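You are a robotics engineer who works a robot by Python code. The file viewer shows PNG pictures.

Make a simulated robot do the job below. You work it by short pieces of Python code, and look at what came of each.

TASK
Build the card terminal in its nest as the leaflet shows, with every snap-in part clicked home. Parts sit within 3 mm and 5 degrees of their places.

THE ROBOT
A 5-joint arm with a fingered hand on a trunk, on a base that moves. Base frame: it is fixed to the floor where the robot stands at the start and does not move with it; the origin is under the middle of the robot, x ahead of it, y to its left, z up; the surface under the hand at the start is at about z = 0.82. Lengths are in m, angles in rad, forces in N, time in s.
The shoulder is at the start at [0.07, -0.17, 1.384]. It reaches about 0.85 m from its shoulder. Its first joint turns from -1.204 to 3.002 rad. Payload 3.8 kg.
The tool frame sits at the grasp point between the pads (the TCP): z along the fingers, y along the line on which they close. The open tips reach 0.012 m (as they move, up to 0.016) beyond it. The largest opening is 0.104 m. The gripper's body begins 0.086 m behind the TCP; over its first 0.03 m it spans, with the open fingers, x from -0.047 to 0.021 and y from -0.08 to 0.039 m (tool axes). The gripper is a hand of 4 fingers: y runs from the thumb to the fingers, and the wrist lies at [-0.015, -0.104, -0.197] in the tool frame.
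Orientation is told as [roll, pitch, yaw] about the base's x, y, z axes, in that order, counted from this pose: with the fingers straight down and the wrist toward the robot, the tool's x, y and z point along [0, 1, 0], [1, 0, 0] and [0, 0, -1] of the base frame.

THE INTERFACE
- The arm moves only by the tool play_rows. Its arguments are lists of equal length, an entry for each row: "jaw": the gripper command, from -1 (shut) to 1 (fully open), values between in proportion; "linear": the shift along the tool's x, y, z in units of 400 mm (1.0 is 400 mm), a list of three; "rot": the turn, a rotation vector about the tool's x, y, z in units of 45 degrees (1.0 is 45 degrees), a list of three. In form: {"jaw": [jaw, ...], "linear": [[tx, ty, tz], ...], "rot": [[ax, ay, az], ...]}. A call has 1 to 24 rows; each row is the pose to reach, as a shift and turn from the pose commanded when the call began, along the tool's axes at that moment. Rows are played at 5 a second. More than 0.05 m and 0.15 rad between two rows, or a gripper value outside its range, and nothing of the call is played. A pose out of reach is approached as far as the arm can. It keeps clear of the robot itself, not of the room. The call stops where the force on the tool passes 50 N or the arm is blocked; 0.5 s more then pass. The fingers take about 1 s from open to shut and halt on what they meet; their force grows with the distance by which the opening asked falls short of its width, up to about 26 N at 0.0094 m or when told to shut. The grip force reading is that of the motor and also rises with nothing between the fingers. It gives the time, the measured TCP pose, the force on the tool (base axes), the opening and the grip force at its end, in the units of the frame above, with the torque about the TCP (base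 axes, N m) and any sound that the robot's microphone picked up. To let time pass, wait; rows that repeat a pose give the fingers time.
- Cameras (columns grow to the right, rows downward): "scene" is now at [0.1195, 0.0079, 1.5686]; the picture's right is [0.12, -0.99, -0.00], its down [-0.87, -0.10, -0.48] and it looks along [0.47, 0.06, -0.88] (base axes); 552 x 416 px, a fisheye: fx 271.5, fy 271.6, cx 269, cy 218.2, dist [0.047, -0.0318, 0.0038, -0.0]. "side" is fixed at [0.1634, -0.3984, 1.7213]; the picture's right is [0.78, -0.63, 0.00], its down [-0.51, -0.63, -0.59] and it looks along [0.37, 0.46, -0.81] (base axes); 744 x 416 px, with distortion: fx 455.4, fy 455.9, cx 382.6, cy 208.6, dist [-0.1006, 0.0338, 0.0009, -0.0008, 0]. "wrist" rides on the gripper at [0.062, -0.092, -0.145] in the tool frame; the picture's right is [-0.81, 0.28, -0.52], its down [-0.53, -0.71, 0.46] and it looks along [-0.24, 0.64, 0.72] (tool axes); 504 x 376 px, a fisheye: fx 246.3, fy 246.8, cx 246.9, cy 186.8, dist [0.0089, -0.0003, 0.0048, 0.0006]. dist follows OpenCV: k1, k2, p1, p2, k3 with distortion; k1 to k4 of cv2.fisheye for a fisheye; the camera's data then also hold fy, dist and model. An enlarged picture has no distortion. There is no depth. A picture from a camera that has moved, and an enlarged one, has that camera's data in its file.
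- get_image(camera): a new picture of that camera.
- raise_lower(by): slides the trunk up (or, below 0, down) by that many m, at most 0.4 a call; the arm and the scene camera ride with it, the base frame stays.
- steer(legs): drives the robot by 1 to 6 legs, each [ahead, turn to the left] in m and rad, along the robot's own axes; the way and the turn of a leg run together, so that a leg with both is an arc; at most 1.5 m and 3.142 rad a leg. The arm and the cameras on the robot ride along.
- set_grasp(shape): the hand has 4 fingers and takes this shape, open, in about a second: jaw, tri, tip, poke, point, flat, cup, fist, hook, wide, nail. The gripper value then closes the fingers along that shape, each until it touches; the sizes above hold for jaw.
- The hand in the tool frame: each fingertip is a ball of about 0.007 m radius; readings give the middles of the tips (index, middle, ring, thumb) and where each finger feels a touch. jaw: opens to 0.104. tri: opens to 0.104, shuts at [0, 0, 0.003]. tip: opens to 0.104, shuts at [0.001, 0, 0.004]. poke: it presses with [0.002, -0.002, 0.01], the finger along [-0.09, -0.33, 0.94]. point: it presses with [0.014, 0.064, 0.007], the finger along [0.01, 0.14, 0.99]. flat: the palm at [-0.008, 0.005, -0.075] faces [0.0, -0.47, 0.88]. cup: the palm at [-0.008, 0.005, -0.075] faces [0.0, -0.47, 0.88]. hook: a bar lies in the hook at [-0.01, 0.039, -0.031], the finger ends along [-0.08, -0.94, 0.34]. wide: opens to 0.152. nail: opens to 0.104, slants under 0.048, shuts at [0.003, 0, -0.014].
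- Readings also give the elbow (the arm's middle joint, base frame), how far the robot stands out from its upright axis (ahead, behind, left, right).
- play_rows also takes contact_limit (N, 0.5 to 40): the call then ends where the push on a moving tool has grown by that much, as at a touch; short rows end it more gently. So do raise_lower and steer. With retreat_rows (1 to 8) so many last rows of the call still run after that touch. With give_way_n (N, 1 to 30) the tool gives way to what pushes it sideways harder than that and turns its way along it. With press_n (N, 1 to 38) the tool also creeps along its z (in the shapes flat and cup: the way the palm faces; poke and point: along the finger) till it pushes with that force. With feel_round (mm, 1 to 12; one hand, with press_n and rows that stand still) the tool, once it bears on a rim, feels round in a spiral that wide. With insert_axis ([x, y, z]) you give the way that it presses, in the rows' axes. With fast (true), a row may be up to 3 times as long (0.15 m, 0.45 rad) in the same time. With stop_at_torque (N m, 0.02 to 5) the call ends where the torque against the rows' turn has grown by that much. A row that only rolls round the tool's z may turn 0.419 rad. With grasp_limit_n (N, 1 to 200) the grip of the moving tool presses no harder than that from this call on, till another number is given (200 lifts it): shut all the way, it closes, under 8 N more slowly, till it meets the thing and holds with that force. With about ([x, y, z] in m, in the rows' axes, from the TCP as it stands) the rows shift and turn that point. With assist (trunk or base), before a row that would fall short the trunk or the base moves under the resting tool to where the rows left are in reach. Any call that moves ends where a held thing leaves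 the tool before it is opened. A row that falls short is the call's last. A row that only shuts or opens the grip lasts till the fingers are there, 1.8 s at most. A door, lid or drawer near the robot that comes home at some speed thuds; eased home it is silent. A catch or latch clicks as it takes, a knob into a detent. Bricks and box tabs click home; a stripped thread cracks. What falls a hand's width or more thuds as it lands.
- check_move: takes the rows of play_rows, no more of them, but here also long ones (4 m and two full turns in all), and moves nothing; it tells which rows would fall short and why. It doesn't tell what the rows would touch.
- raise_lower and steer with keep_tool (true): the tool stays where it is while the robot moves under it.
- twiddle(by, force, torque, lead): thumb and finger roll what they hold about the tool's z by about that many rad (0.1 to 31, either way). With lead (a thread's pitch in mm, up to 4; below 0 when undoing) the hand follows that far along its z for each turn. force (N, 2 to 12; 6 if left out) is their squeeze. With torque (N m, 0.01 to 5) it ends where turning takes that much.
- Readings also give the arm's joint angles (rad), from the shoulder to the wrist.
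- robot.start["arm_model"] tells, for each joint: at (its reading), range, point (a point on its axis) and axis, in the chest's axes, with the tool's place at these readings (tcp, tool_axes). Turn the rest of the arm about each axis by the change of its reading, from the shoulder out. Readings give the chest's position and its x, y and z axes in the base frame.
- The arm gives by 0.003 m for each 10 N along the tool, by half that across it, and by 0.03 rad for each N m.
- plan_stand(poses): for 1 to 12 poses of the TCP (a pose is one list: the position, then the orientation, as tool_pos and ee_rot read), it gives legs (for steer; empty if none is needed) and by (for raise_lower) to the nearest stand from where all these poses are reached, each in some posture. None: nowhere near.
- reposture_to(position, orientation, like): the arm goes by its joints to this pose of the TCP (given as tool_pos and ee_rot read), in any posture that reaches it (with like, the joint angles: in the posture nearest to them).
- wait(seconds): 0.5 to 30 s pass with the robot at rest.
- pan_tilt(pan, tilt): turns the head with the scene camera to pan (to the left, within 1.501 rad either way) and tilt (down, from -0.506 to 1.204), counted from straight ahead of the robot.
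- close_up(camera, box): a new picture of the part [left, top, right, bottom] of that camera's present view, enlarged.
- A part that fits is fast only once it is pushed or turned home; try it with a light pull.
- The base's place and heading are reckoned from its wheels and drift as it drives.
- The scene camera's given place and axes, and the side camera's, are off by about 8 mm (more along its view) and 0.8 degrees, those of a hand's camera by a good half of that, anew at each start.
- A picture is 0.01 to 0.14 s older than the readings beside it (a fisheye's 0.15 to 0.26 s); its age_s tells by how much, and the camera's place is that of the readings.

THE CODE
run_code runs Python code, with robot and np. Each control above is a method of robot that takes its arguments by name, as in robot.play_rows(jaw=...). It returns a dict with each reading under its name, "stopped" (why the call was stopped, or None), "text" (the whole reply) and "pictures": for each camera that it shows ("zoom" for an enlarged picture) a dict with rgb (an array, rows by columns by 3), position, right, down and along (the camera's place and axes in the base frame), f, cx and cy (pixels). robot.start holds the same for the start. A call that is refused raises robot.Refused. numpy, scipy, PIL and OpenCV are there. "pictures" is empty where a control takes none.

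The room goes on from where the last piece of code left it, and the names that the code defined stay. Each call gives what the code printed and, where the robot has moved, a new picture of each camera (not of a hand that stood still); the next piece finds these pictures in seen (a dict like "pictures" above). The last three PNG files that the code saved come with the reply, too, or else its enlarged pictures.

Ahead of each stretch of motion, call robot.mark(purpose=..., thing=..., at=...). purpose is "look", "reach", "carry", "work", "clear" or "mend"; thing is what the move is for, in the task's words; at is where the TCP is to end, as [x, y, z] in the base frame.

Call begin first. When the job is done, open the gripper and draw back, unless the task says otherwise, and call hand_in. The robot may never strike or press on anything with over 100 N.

Request:
begin()

```text
The code runs in /workdir/runs/start0.
time: 0.0
tool_pos: [0.4731, -0.3855, 1.0279]
ee_rot: [-0.001, -0.001, -0.001]
ft_force: [0.1, 0.0, 0.0]
moment: [0.0, -0.02, 0.0]
gripper_width: 0.1039
grip_force: 0.0
shape: jaw
fingertips: [[0.0061, 0.0584, 0.003], [-0.0106, 0.059, 0.004], [-0.0279, 0.0588, -0.0006], [0.0006, -0.0583, 0.0019]]
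joint angles: [-0.925, 2.129, 0.0, 1.918, 0.0, -0.347, 2.129]
elbow: [0.2341, -0.4573, 1.4702]
trunk travel left (down, up): [-0.836, 0.104]
robot x, y, heading: [-0.0001, 0.0005, -0.004]
stands out: [0.55, 0.272, 0.309, 0.533]
chest position: [0.0004, -0.0005, 1.3836]
chest axes: [[1.0, 0.0, 0.0], [0.0, 1.0, 0.0003], [0.0, -0.0003, 1.0]]
head pan, tilt: [0.119, 1.073]
at 0 s; pictures: scene, wrist, side
```

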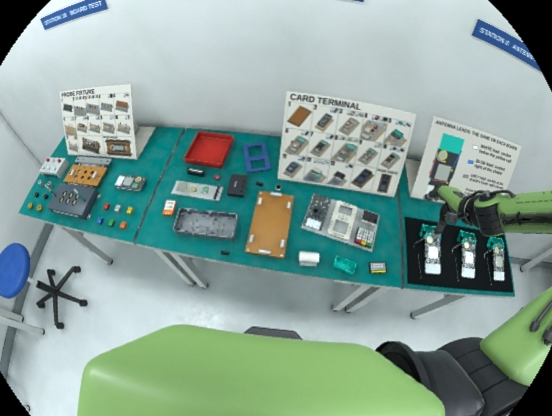

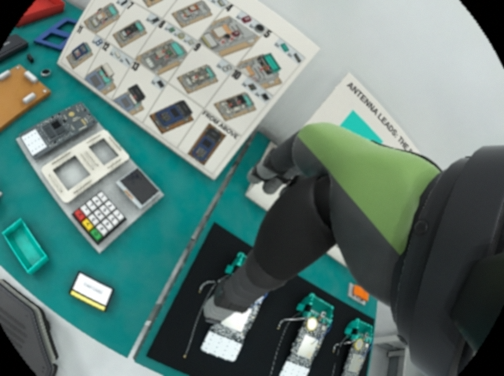

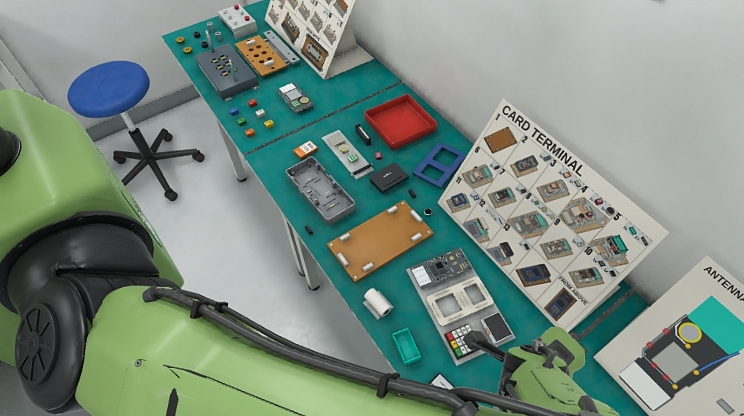

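```python
from PIL import Image
import cv2
print(robot.start.keys())
print(robot.start['arm_model'])
for k,v in robot.start['pictures'].items():
    print(k,{a:b for a,b in v.items() if a!='rgb'})
r=robot.close_up(camera='scene',box=[275,85,425,200])
Image.fromarray(r['pictures']['zoom']['rgb']).save('a.png')
print(r['text'], r['pictures']['zoom']['rgb'].shape)
r=robot.close_up(camera='side',box=[430,90,680,340])
Image.fromarray(r['pictures']['zoom']['rgb']).save('b.png')
r=robot.close_up(camera='wrist',box=[50,0,330,190])
Image.fromarray(r['pictures']['zoom']['rgb']).save('c.png')
```

```text
dict_keys(['stopped', 'text', 'time', 'tool_pos', 'ee_rot', 'ft_force', 'moment', 'gripper_width', 'grip_force', 'shape', 'fingertips', 'joint angles', 'elbow', 'trunk travel left (down, up)', 'robot x, y, heading', 'stands out', 'chest position', 'chest axes', 'head pan, tilt', 'pictures', 'arm_model'])
{'at': [-0.92502, 2.13017, 0.0, 1.91829, 0.0, -0.3475, 2.13], 'range': [[-1.15192, 2.96706], [-0.40143, 2.56563], [0.0, 0.0], [0.03491, 2.51327], [0.0, 0.0], [-2.00713, 2.00713], [-3.00197, 3.00197]], 'point': [[0.0699, -0.1001, 0.0001], [0.0699, -0.1692, 0.0001], [0.1131, -0.2556, 0.0327], [0.2316, -0.457, 0.0849], [0.2878, -0.4545, 0.0078], [0.369, -0.3989, -0.1579], [0.4021, -0.3989, -0.2018]], 'axis': [[0.0, -1.0, 0.0003], [-0.6019, 0.0002, 0.7986], [0.0, 0.0, 0.0], [0.6769, 0.5307, 0.51], [0.0, 0.0, 0.0], [0.6769, 0.5307, 0.51], [0.6019, -0.0002, -0.7986]], 'slides': [False, False, False, False, False, False, False], 'tcp': [0.4735, -0.3839, -0.3551], 'tool_axes': [[0.0, 1.0, -0.0003], [1.0, 0.0, 0.0001], [0.0001, -0.0003, -1.0]]}
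scene {'position': array([0.1195, 0.0079, 1.5686]), 'right': array([ 1.177e-01, -9.930e-01, -3.000e-04]), 'down': array([-0.8726, -0.1033, -0.4774]), 'along': array([ 0.4741,  0.0564, -0.8787]), 'f': 271.5, 'cx': 269.0, 'cy': 218.2, 'fy': 271.6, 'dist': array([ 0.047 , -0.0318,  0.0038, -0.    ]), 'model': 'fisheye', 'age_s': 0.241}
wrist {'position': array([ 0.3812, -0.3223,  1.1729]), 'right': array([ 0.2756, -0.8104,  0.5171]), 'down': array([-0.7139, -0.5327, -0.4544]), 'along': array([ 0.6437, -0.244 , -0.7253]), 'f': 246.3, 'cx': 246.9, 'cy': 186.8, 'fy': 246.8, 'dist': array([ 0.0089, -0.0003,  0.0048,  0.0006]), 'model': 'fisheye', 'age_s': 0.167}
side {'position': array([ 0.1634, -0.3984,  1.7213]), 'right': array([ 0.7799, -0.6259,  0.    ]), 'down': array([-0.506 , -0.6306, -0.5885]), 'along': array([ 0.3683,  0.4589, -0.8085]), 'f': 455.4, 'cx': 382.6, 'cy': 208.6, 'fy': 455.9, 'dist': array([-0.1006,  0.0338,  0.0009, -0.0008,  0.    ]), 'model': 'radial', 'age_s': 0.117}
3.01 times; it has an f, cx and cy of its own (552, 552, 3)
at 0 s; pictures: a.png, b.png, c.png
```

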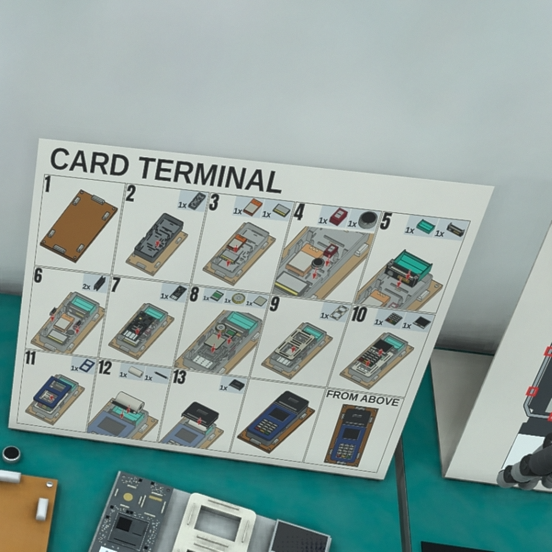

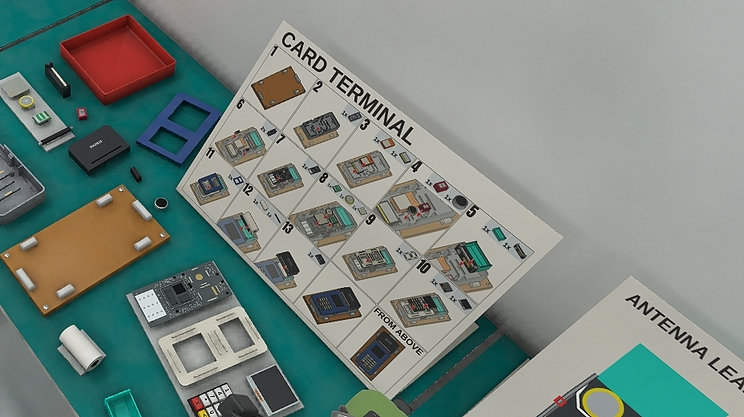

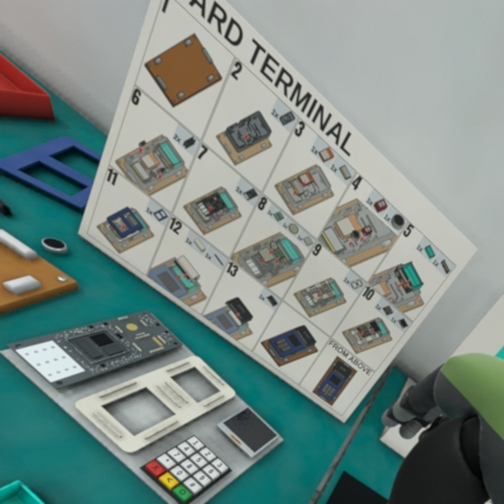

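```python
def zoom(cam,box,name=None,scale=1):
    r=robot.close_up(camera=cam,box=[int(b) for b in box])
    p=r['pictures']['zoom']
    if name:
        im=Image.fromarray(p['rgb'])
        if scale!=1: im=im.resize((int(im.width*scale),int(im.height*scale)),Image.LANCZOS)
        im.save(name)
    print(r['text'])
    return p
p=zoom('scene',[283,100,353,160],'a.png',2)
p=zoom('scene',[340,105,412,170],'b.png',2)
p=zoom('scene',[277,130,350,190],'c.png',2)
```

```text
7.11 times; it has an f, cx and cy of its own
5.95 times; it has an f, cx and cy of its own
7.09 times; it has an f, cx and cy of its own
at 0 s; pictures: a.png, b.png, c.png
```

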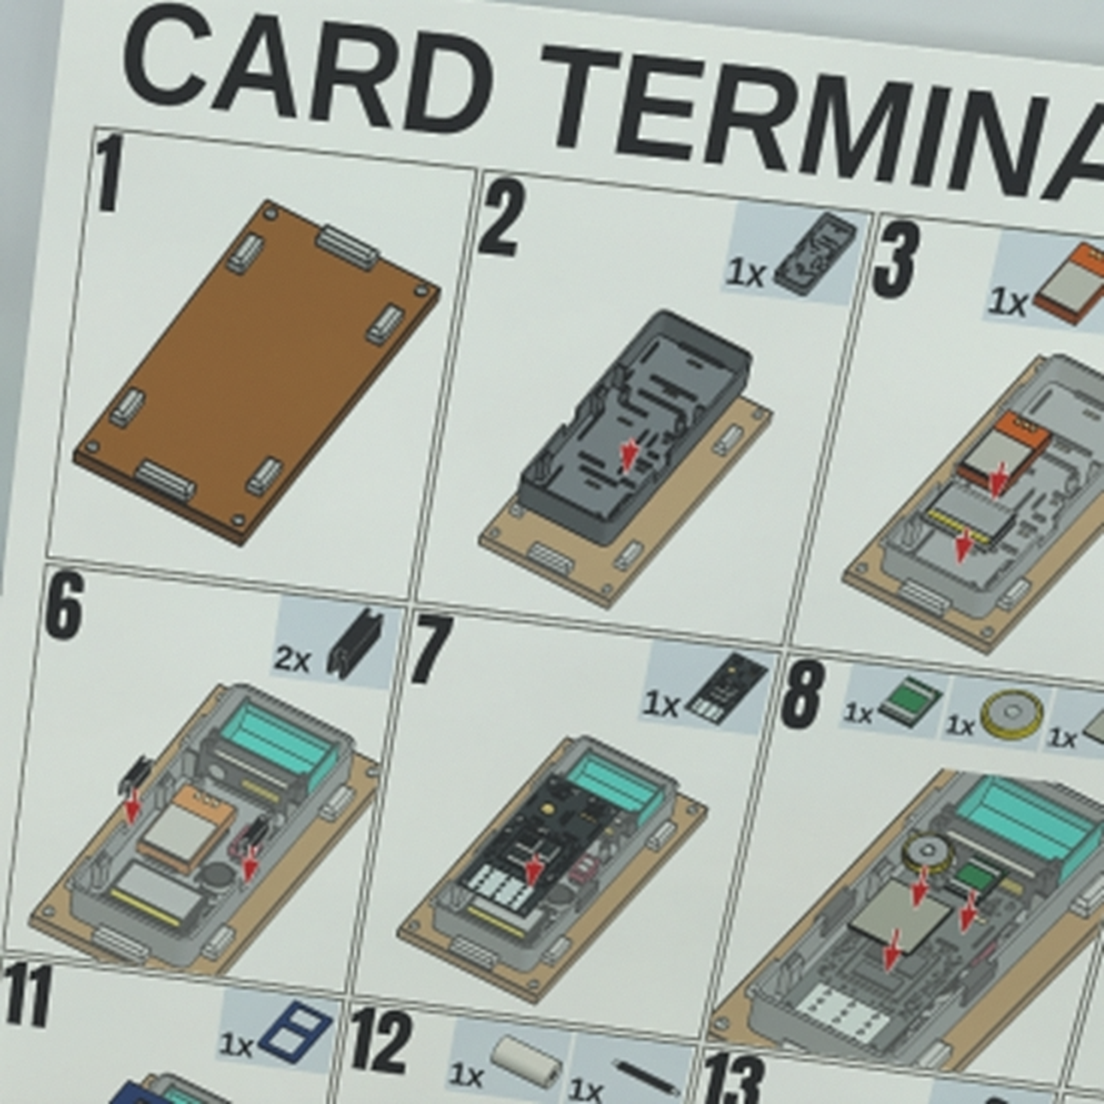

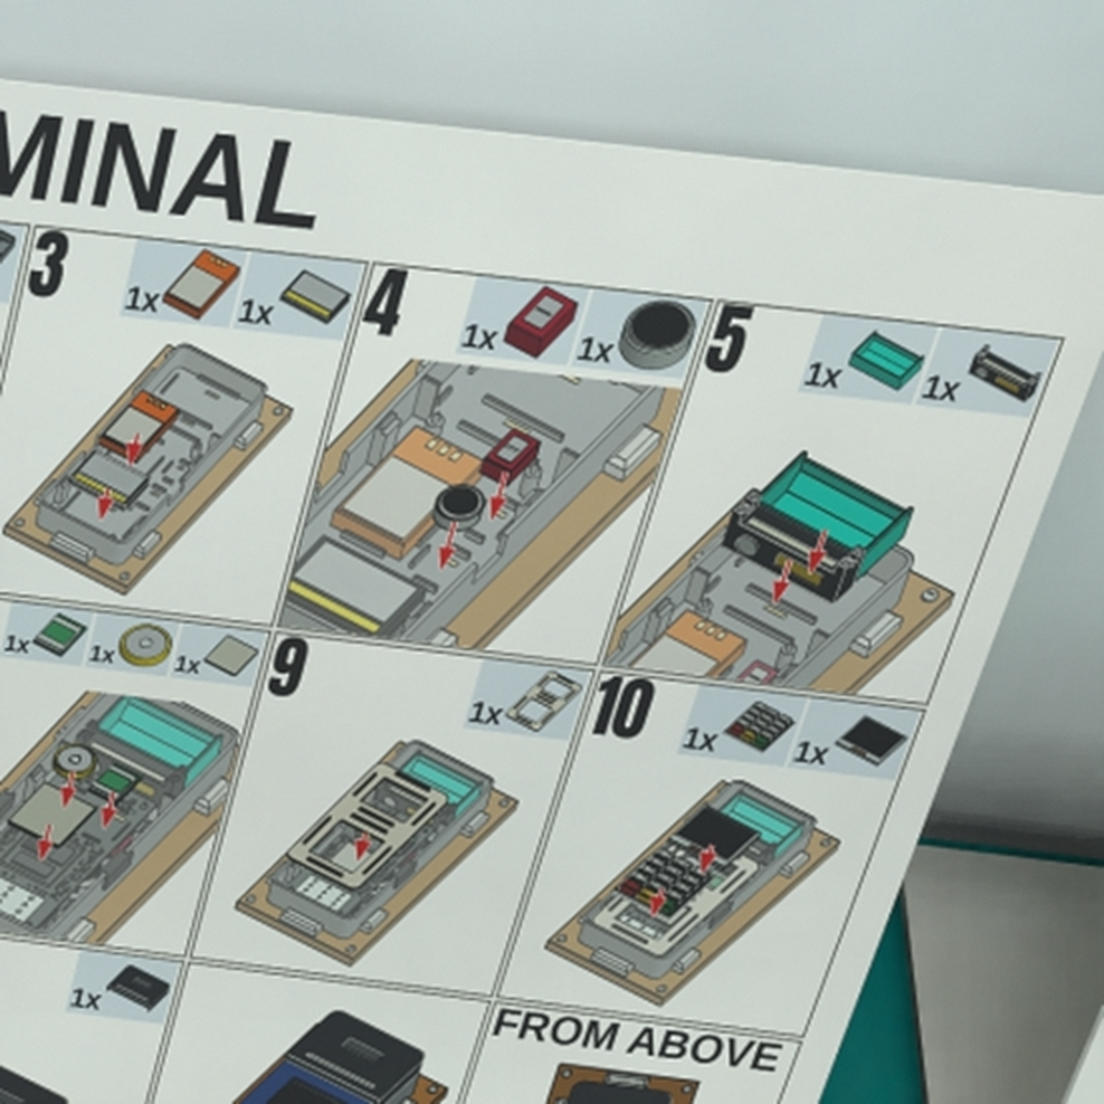

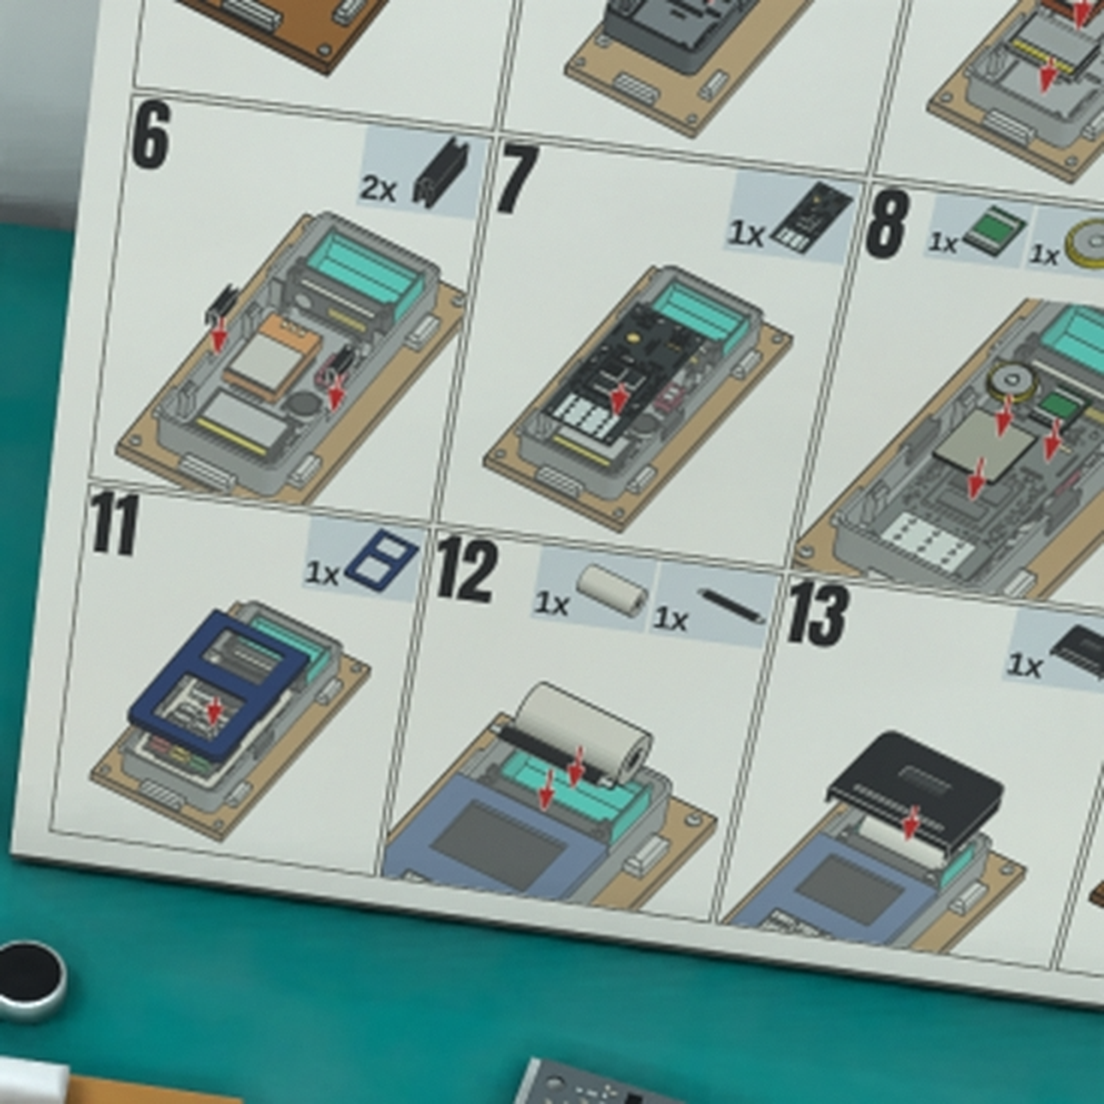

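```python
p=zoom('scene',[335,145,405,200],'a.png',2)
p=zoom('scene',[155,165,250,260],'b.png',2)
p=zoom('scene',[175,125,285,210],'c.png',2)
```

```text
6.61 times; it has an f, cx and cy of its own
5.38 times; it has an f, cx and cy of its own
4.69 times; it has an f, cx and cy of its own
at 0 s; pictures: a.png, b.png, c.png
```

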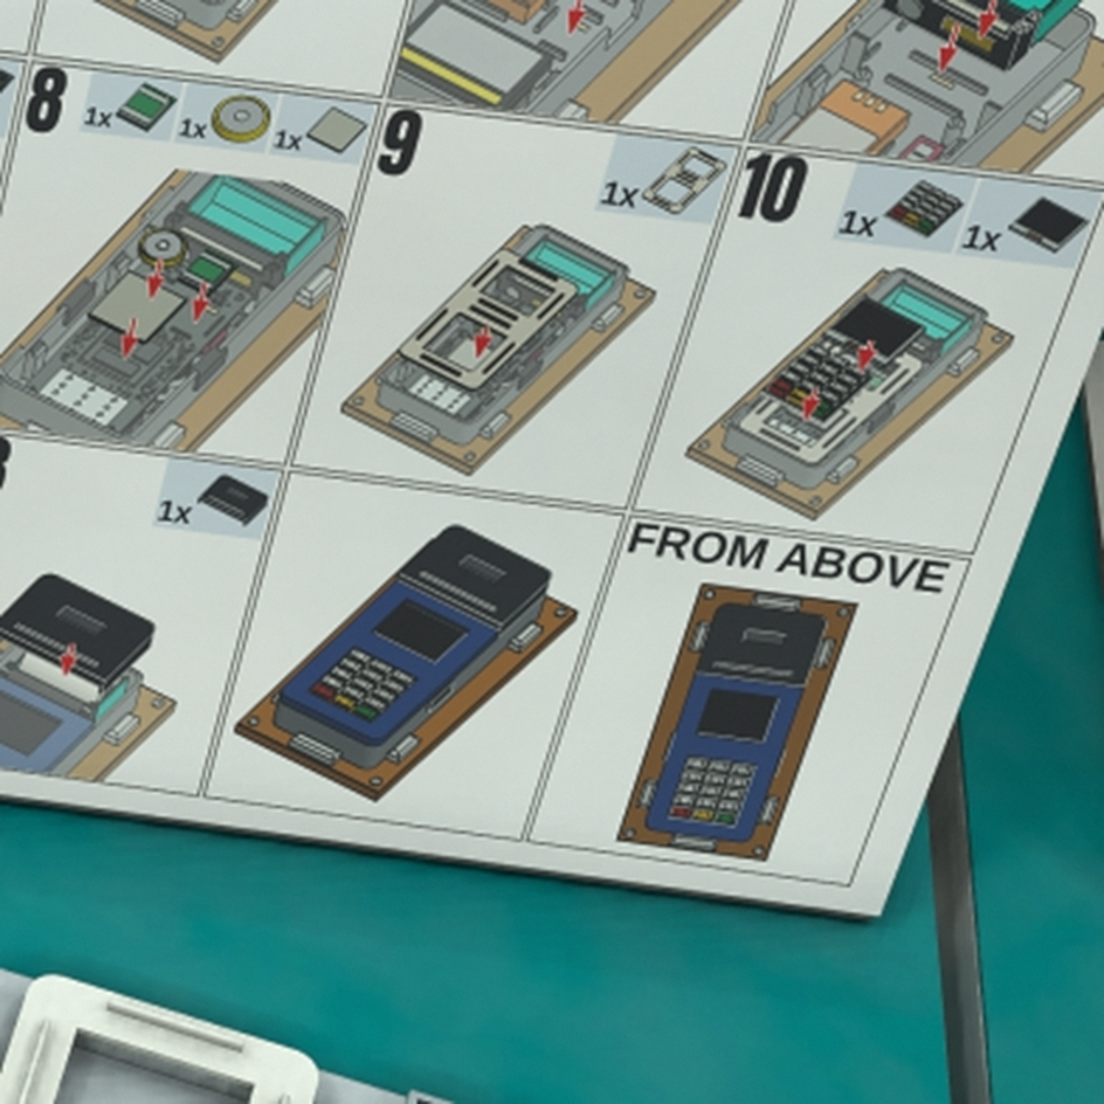

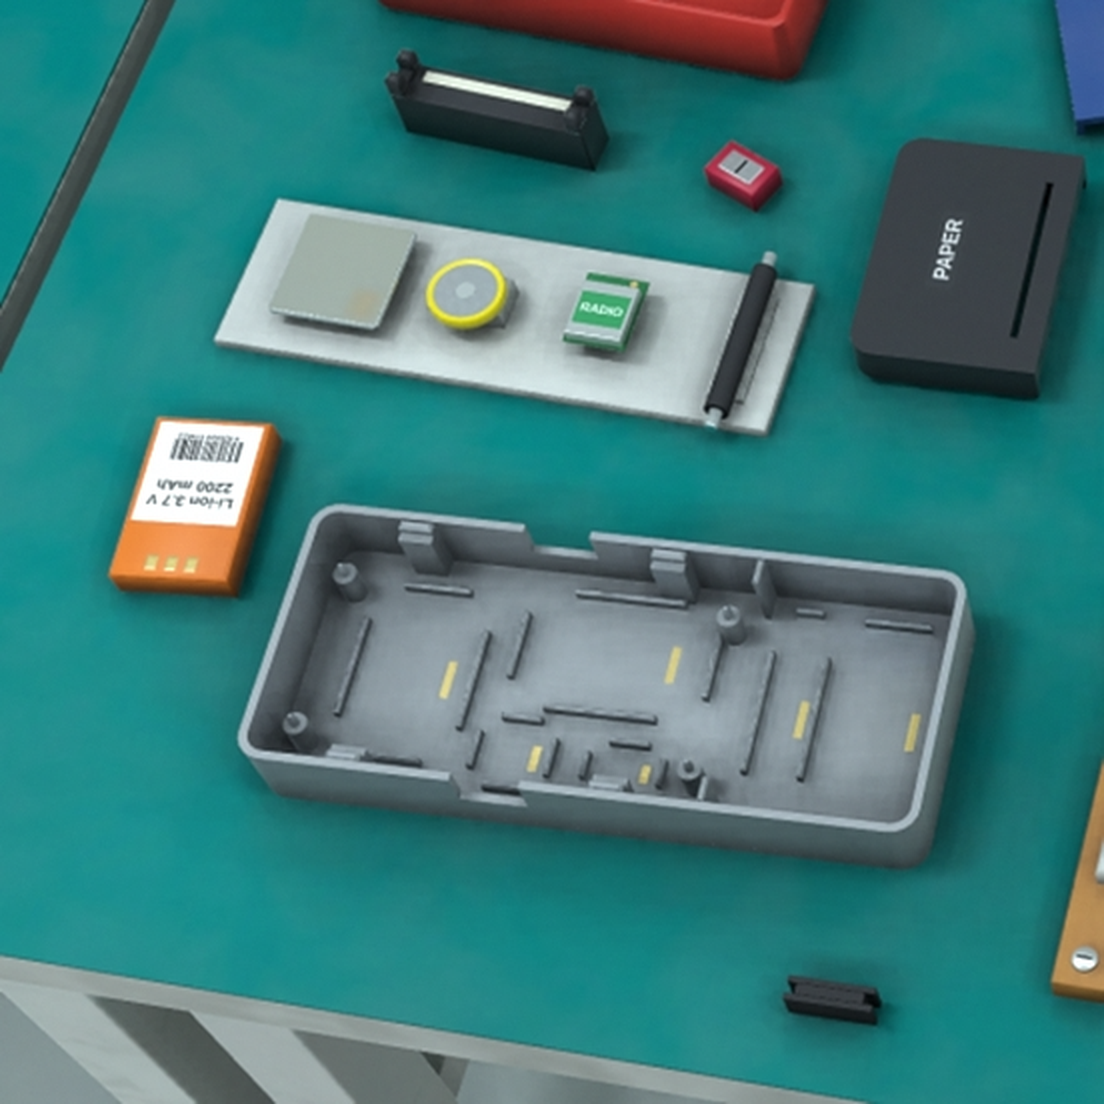

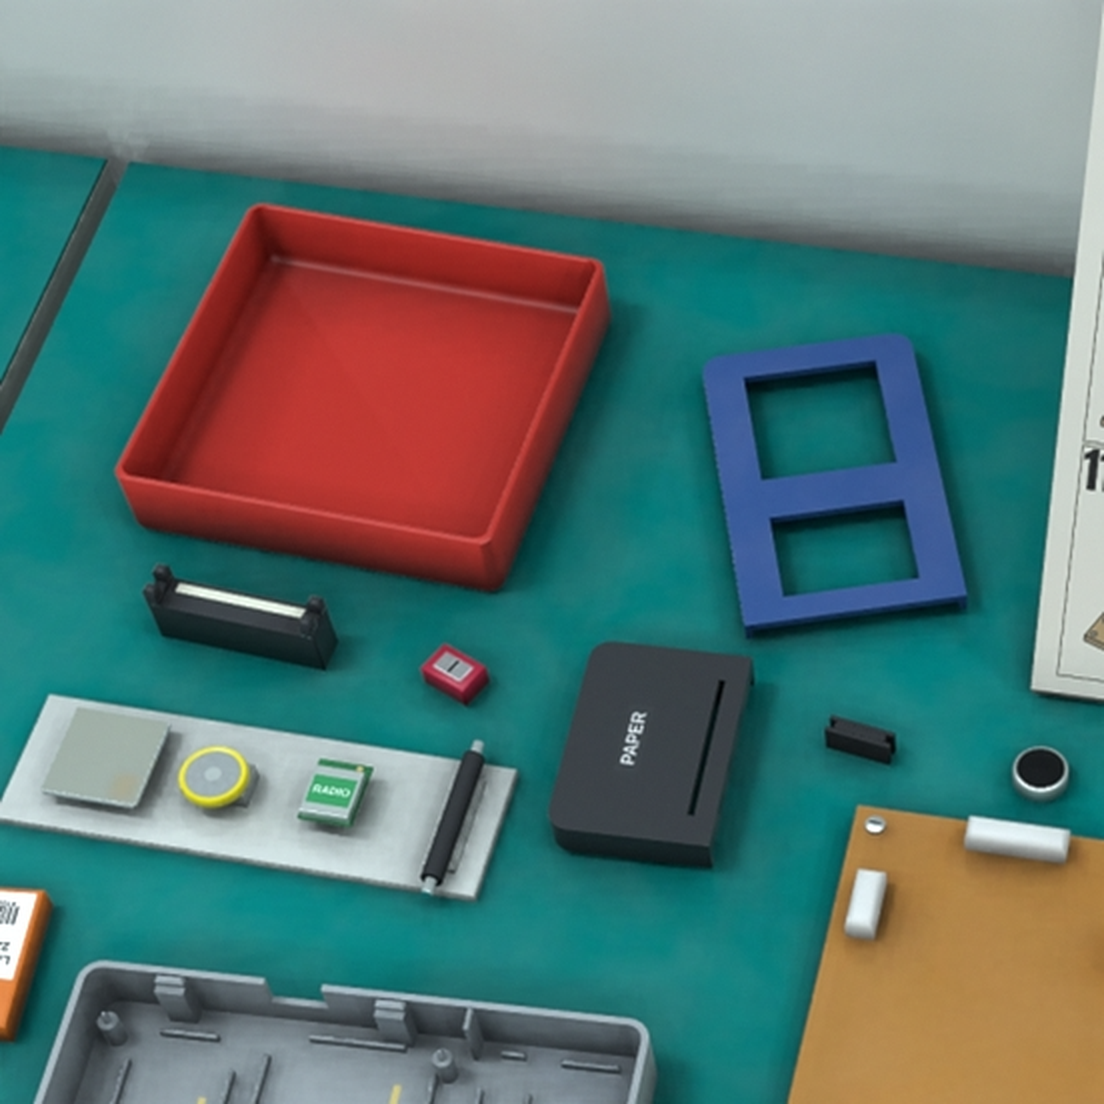

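```python
p=zoom('scene',[230,175,310,265],'a.png',2)
p=zoom('scene',[295,185,395,280],'b.png',2)
p=zoom('side',[280,90,460,240],'c.png',2)
```

```text
6.05 times; it has an f, cx and cy of its own
4.98 times; it has an f, cx and cy of its own
2.75 times; it has an f, cx and cy of its own
at 0 s; pictures: a.png, b.png, c.png
```

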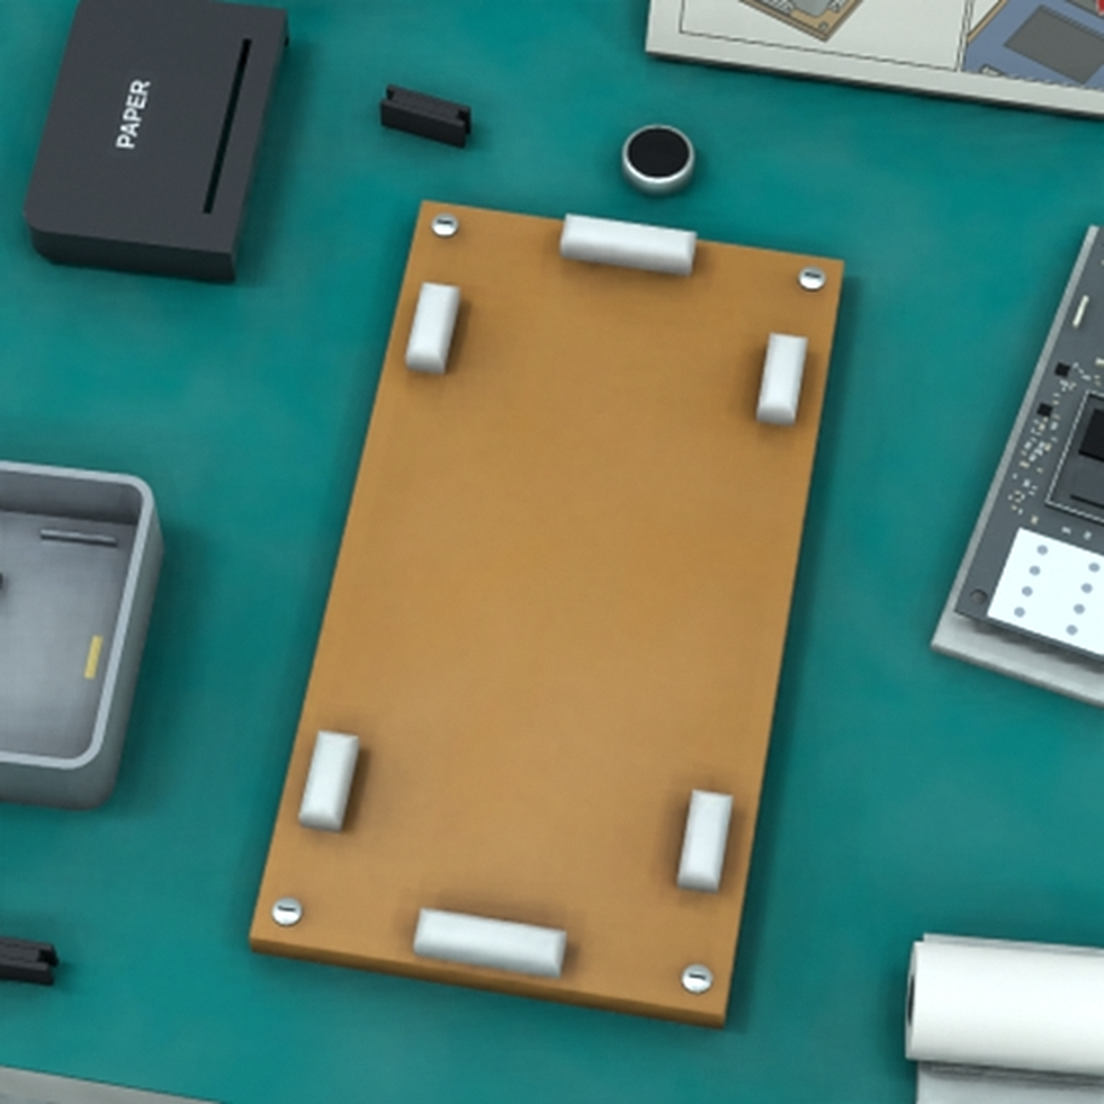

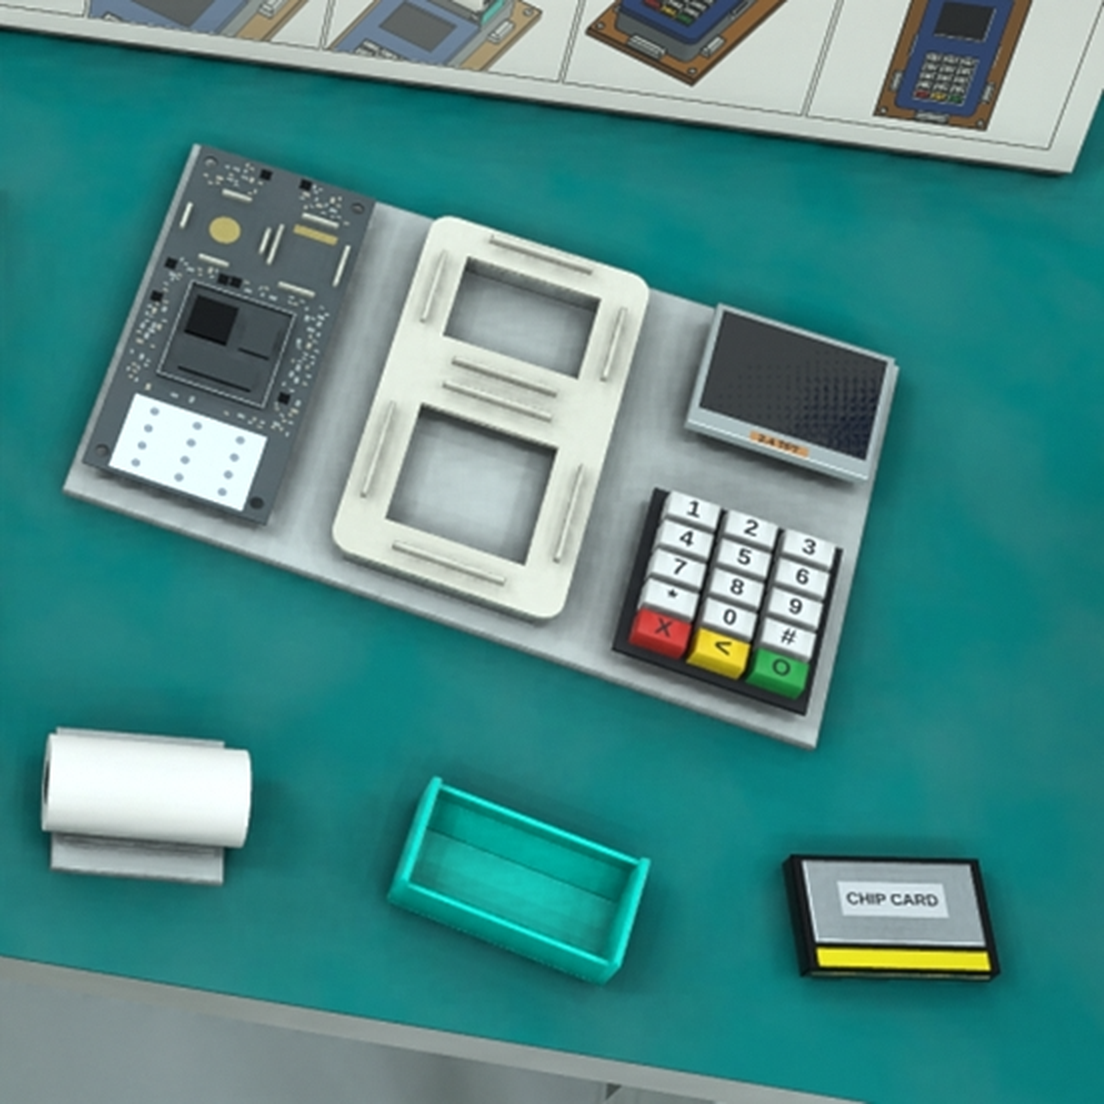

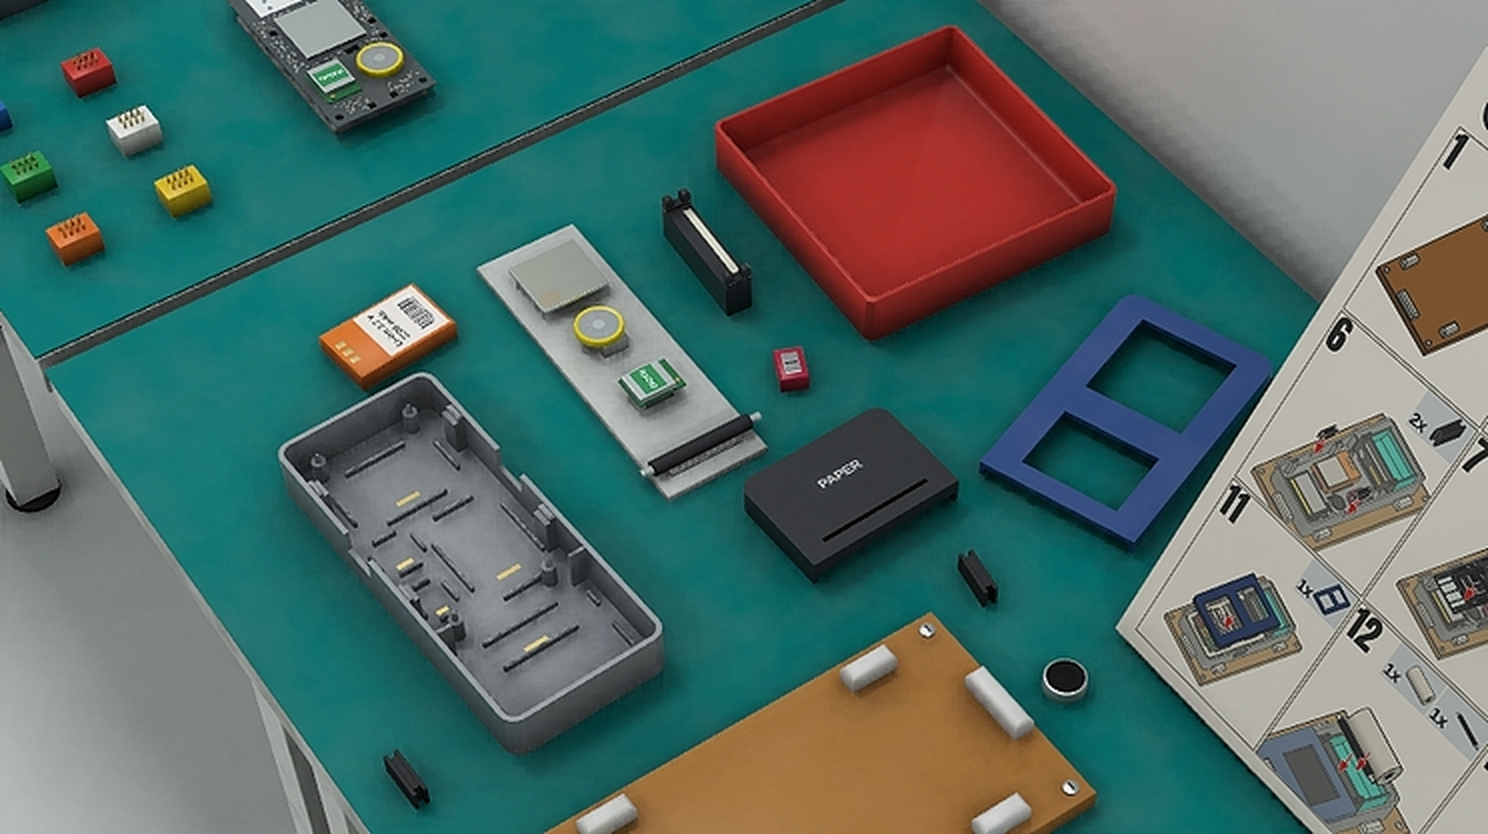

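```python
import time
from scipy.spatial.transform import Rotation as Rot
from scipy.optimize import least_squares
np.set_printoptions(precision=4,suppress=True,linewidth=160)
R0=np.array([[0,1,0],[1,0,0],[0,0,-1.]]).T
def rpy2R(r): return Rot.from_euler('xyz',r).as_matrix()@R0
def R2rpy(R): return Rot.from_matrix(R@R0.T).as_euler('xyz')
st=robot.start
def rows_for(poses,p0,Rc):
    lin=[];rot=[]
    for p,R in poses:
        lin.append((Rc.T@(np.array(p)-p0)/0.4).tolist())
        rot.append((Rot.from_matrix(Rc.T@R).as_rotvec()/(np.pi/4)).tolist())
    return lin,rot
p0=np.array(st['tool_pos']);Rc=rpy2R(st['ee_rot'])
for yaw in [-90,-45,0,45,90,135]:
    lin,rot=rows_for([([0.45,0.05,0.86],rpy2R([0,0,np.radians(yaw)]))],p0,Rc)
    r=robot.check_move(jaw=[1],linear=lin,rot=rot)
    print(yaw,r['text'])
print(r.keys())
```

```text
-90 would fall short: row 1 (row 1: the arm can't take that pose from this posture; short by 0.457 m and 1.536 rad; no clear posture reaches the last pose from here; with assist the robot looks for a place from which the rows are in reach)
fingertips at the last pose, as now bent (base frame): [[0.456, -0.007, 0.858], [0.439, -0.008, 0.857], [0.422, -0.008, 0.861], [0.45, 0.11, 0.859]]
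-45 would fall short: row 1 (row 1: the arm can't take that pose from this posture; short by 0.462 m and 0.768 rad; no clear posture reaches the last pose from here; with assist the robot looks for a place from which the rows are in reach)
fingertips at the last pose, as now bent (base frame): [[0.495, 0.015, 0.858], [0.484, 0.002, 0.857], [0.472, -0.01, 0.861], [0.408, 0.093, 0.859]]
0 would fall short: row 1 (row 1: the arm can't take that pose from this posture; short by 0.463 m and 0.0 rad; no clear posture reaches the last pose from here; with assist the robot looks for a place from which the rows are in reach)
fingertips at the last pose, as now bent (base frame): [[0.508, 0.057, 0.858], [0.509, 0.04, 0.857], [0.509, 0.023, 0.861], [0.391, 0.051, 0.859]]
45 would fall short: row 1 (row 1: the arm can't take that pose from this posture; short by 0.465 m and 0.785 rad; no clear posture reaches the last pose from here; with assist the robot looks for a place from which the rows are in reach)
fingertips at the last pose, as now bent (base frame): [[0.487, 0.097, 0.858], [0.499, 0.085, 0.857], [0.511, 0.073, 0.861], [0.408, 0.01, 0.859]]
90 would fall short: row 1 (row 1: the arm can't take that pose from this posture; short by 0.465 m and 1.571 rad; no clear posture reaches the last pose from here; with assist the robot looks for a place from which the rows are in reach)
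fingertips at the last pose, as now bent (base frame): [[0.444, 0.109, 0.858], [0.461, 0.11, 0.857], [0.478, 0.11, 0.861], [0.45, -0.008, 0.859]]
135 would fall short: row 1 (row 1: the arm can't take that pose from this posture; short by 0.465 m and 2.356 rad; no clear posture reaches the last pose from here; with assist the robot looks for a place from which the rows are in reach)
fingertips at the last pose, as now bent (base frame): [[0.405, 0.088, 0.858], [0.416, 0.101, 0.857], [0.428, 0.113, 0.861], [0.492, 0.01, 0.859]]
dict_keys(['stopped', 'text', 'would fall short', 'fingertips at the last pose, as now bent (base frame)', 'pictures'])
at 0 s; pictures: scene, wrist, side
```

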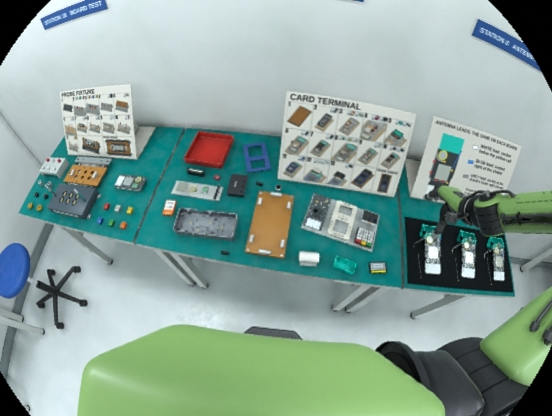

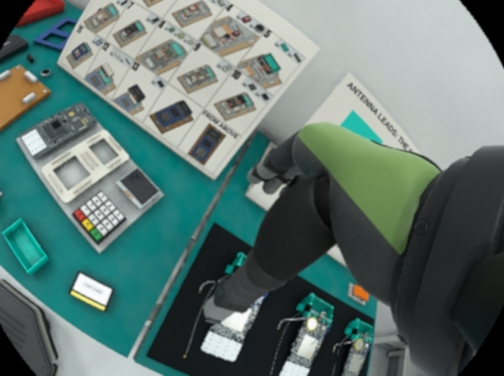

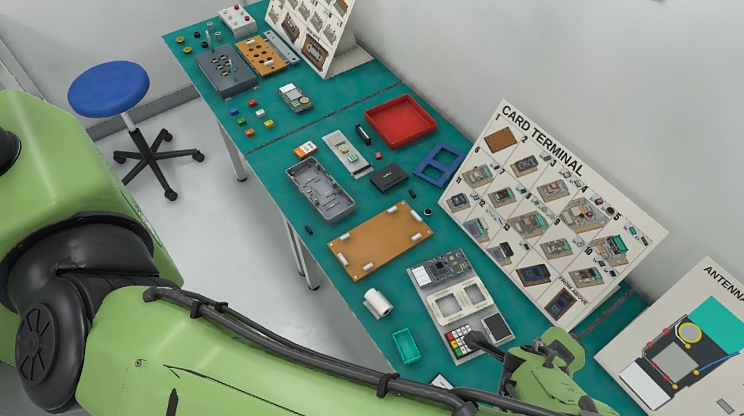

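```python
AM=st['arm_model']
Q0=np.array(AM['at']);PT=np.array(AM['point']);AX=np.array(AM['axis']);RNG=np.array(AM['range'])
TCP0=np.array(AM['tcp']);TA0=np.array(AM['tool_axes']).T
ACT=[0,1,3,5,6]
def fk(q,allpts=False):
    R=np.eye(3);t=np.zeros(3);pts=[]
    for i in ACT:
        pts.append(R@PT[i]+t)
        Ri=Rot.from_rotvec(AX[i]/np.linalg.norm(AX[i])*(q[i]-Q0[i])).as_matrix()
        t=t+R@(PT[i]-Ri@PT[i]);R=R@Ri
    if allpts: return R@TCP0+t,R@TA0,pts
    return R@TCP0+t,R@TA0
print(fk(Q0,True))
for yaw in [-90,-45,0,45,90,135]:
    r=robot.plan_stand(poses=[[0.45,0.05,0.86,0,0,np.radians(yaw)]])
    print(yaw,r['text'])
for d in [[0.05,0,0],[0,0.05,0],[0,0,-0.05],[0,0.1,0],[0,0.2,0],[0,0,-0.15]]:
    lin,rot=rows_for([(p0+d,Rc)],p0,Rc)
    r=robot.check_move(jaw=[1],linear=lin,rot=rot)
    print(d,r['text'].split('\n')[0])
```

```text
(array([ 0.4735, -0.3839, -0.3551]), array([[ 0.    ,  1.    ,  0.0001],
       [ 1.    ,  0.    , -0.0003],
       [-0.0003,  0.0001, -1.    ]]), [array([ 0.0699, -0.1001,  0.0001]), array([ 0.0699, -0.1692,  0.0001]), array([ 0.2316, -0.457 ,  0.0849]), array([ 0.369 , -0.3989, -0.1579]), array([ 0.4021, -0.3989, -0.2018])])
-90 legs: None
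by: None
-45 legs: None
by: None
0 legs: [[0.0, 0.785], [0.3182, 0.0], [0.0, -0.785]]
by: 0.0
45 legs: [[0.0, -1.571], [-0.075, 0.0], [0.0, 2.094]]
by: -0.2
90 legs: [[0.0, 0.983], [0.2704, 0.0], [0.0, -0.721]]
by: -0.1
135 legs: None
by: None
[0.05, 0, 0] would fall short: row 1 (row 1: the arm can't take that pose from this posture; short by 0.047 m and 0.0 rad; no clear posture reaches the last pose from here; with assist the robot looks for a place from which the rows are in reach)
[0, 0.05, 0] would fall short: row 1 (row 1: the arm can't take that pose from this posture; short by 0.04 m and 0.0 rad; no clear posture reaches the last pose from here; it does with the tool turned by [0.0, -0.524, 0.0] rad about the base axes; with assist the robot looks for a place from which the rows are in reach)
[0, 0, -0.05] would fall short: row 1 (row 1: the arm can't take that pose from this posture; short by 0.048 m and 0.0 rad; the last pose is in reach with the trunk moved by -0.05 m; with assist the robot looks for a place from which the rows are in reach)
[0, 0.1, 0] would fall short: row 1 (row 1: the arm can't take that pose from this posture; short by 0.089 m and 0.0 rad; no clear posture reaches the last pose from here; with assist the robot looks for a place from which the rows are in reach)
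[0, 0.2, 0] would fall short: row 1 (row 1: the arm can't take that pose from this posture; short by 0.19 m and 0.0 rad; no clear posture reaches the last pose from here; with assist the robot looks for a place from which the rows are in reach)
[0, 0, -0.15] would fall short: row 1 (row 1: the arm can't take that pose from this posture; short by 0.148 m and 0.0 rad; the last pose is in reach with the trunk moved by -0.15 m; with assist the robot looks for a place from which the rows are in reach)
at 0 s; pictures: scene, wrist, side
```

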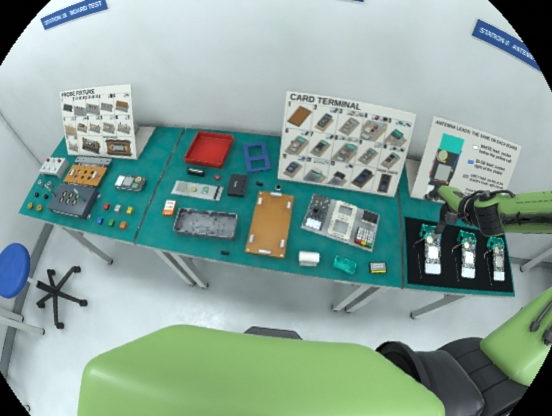

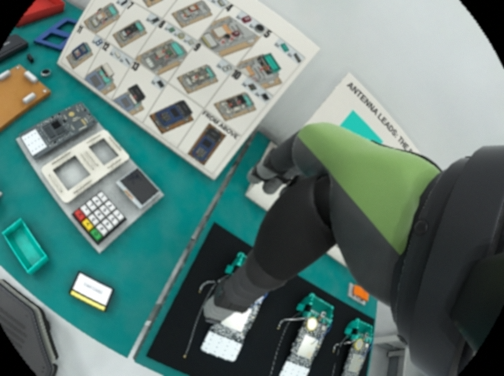

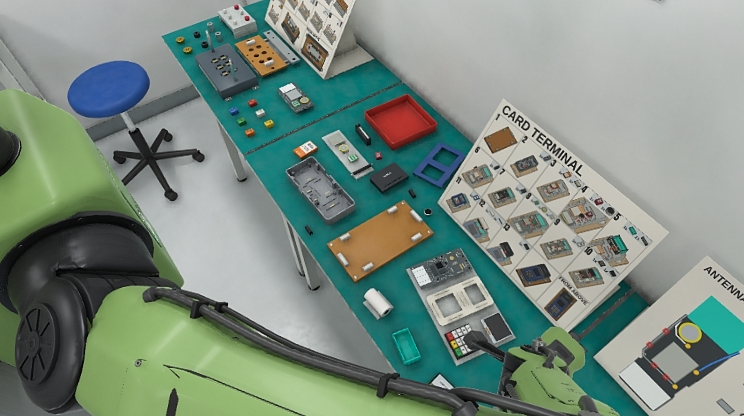

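```python
def rotm(ax,th):
    x,y,z=ax;c=np.cos(th);s=np.sin(th);C=1-c
    return np.array([[c+x*x*C,x*y*C-z*s,x*z*C+y*s],[y*x*C+z*s,c+y*y*C,y*z*C-x*s],[z*x*C-y*s,z*y*C+x*s,c+z*z*C]])
AXN=np.array([a/np.linalg.norm(a) if np.linalg.norm(a)>0 else a for a in AX])
def fk5(q5):
    R=np.eye(3);t=np.zeros(3);pts=[];axs=[]
    for k,i in enumerate(ACT):
        pts.append(R@PT[i]+t);axs.append(R@AXN[i])
        Ri=rotm(AXN[i],q5[k]-Q0[i])
        t=t+R@(PT[i]-Ri@PT[i]);R=R@Ri
    return R@TCP0+t,R@TA0,np.array(pts),np.array(axs)
LO=RNG[ACT,0];HI=RNG[ACT,1]
def logR(R):
    return Rot.from_matrix(R).as_rotvec()
def ik_xy(xy,Rt,q,it=40):
    q=np.array(q,float)
    for _ in range(it):
        p,R,pts,axs=fk5(q)
        e=np.r_[(np.array(xy)-p[:2]),0.3*logR(Rt@R.T)]
        if np.abs(e).max()<1e-6: break
        J=np.vstack([np.cross(axs,p-pts).T[:2],0.3*axs.T])
        dq=np.linalg.solve(J.T@J+1e-6*np.eye(5),J.T@e)
        m=np.abs(dq).max()
        if m>0.4:dq*=0.4/m
        q+=dq
    else: return None
    q=np.array([ (a-(l+h)/2+np.pi)%(2*np.pi)-np.pi+(l+h)/2 for a,l,h in zip(q,LO,HI)])
    return q,p[2],pts
rng=np.random.default_rng(0)
def all_ik(xy,Rt,n=25):
    sols=[]
    for _ in range(n):
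        s=ik_xy(xy,Rt,rng.uniform(LO,HI),25)
        if s is None: continue
        if np.any(s[0]<LO) or np.any(s[0]>HI): continue
        if not any(np.abs(s[0]-t[0]).max()<1e-2 for t in sols): sols.append(s)
    return sols
t0=time.time()
for xy in [(0.45,0.0),(0.45,-0.2),(0.45,0.2),(0.6,0.0)]:
    print(xy)
    for yaw in range(-90,181,15):
        s=all_ik(xy,rpy2R([0,0,np.radians(yaw)]))
        print('  ',yaw,[(np.round(a[0],2).tolist(),round(a[1],3)) for a in s if a[1]<0.1])
print(time.time()-t0)
```

```text
(0.45, 0.0)
   -90 []
   -75 []
   -60 []
   -45 []
   -30 []
   -15 []
   0 []
   15 []
   30 [([-0.05, -0.37, 1.86, -1.27, -0.65], np.float64(-0.478))]
   45 []
   60 []
   75 []
   90 []
   105 []
   120 []
   135 []
   150 []
   165 []
   180 [([0.92, -0.3, 0.05, -1.62, -2.84], np.float64(-0.545))]
(0.45, -0.2)
   -90 []
   -75 []
   -60 []
   -45 []
   -30 []
   -15 []
   0 []
   15 []
   30 [([-0.5, 2.55, 2.3, -0.16, 2.2], np.float64(-0.197))]
   45 [([-0.36, 2.52, 2.19, 0.21, 2.02], np.float64(-0.142))]
   60 []
   75 []
   90 []
   105 []
   120 []
   135 []
   150 []
   165 []
   180 []
(0.45, 0.2)
   -90 []
   -75 []
   -60 []
   -45 []
   -30 []
   -15 []
   0 []
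   15 []
   30 []
   45 []
   60 []
   75 []
   90 []
   105 []
   120 []
   135 []
   150 []
   165 []
   180 []
(0.6, 0.0)
   -90 []
   -75 []
   -60 []
   -45 []
   -30 []
   -15 []
   0 []
   15 []
   30 [([0.62, -0.31, 1.66, -1.7, -0.42], np.float64(-0.281)), ([0.83, -0.32, 1.69, -1.93, -0.35], np.float64(-0.178))]
   45 []
   60 []
   75 []
   90 []
   105 []
   120 []
   135 []
   150 []
   165 []
   180 []
36.65993785858154
at 0 s; pictures: none, as the robot has not moved
```

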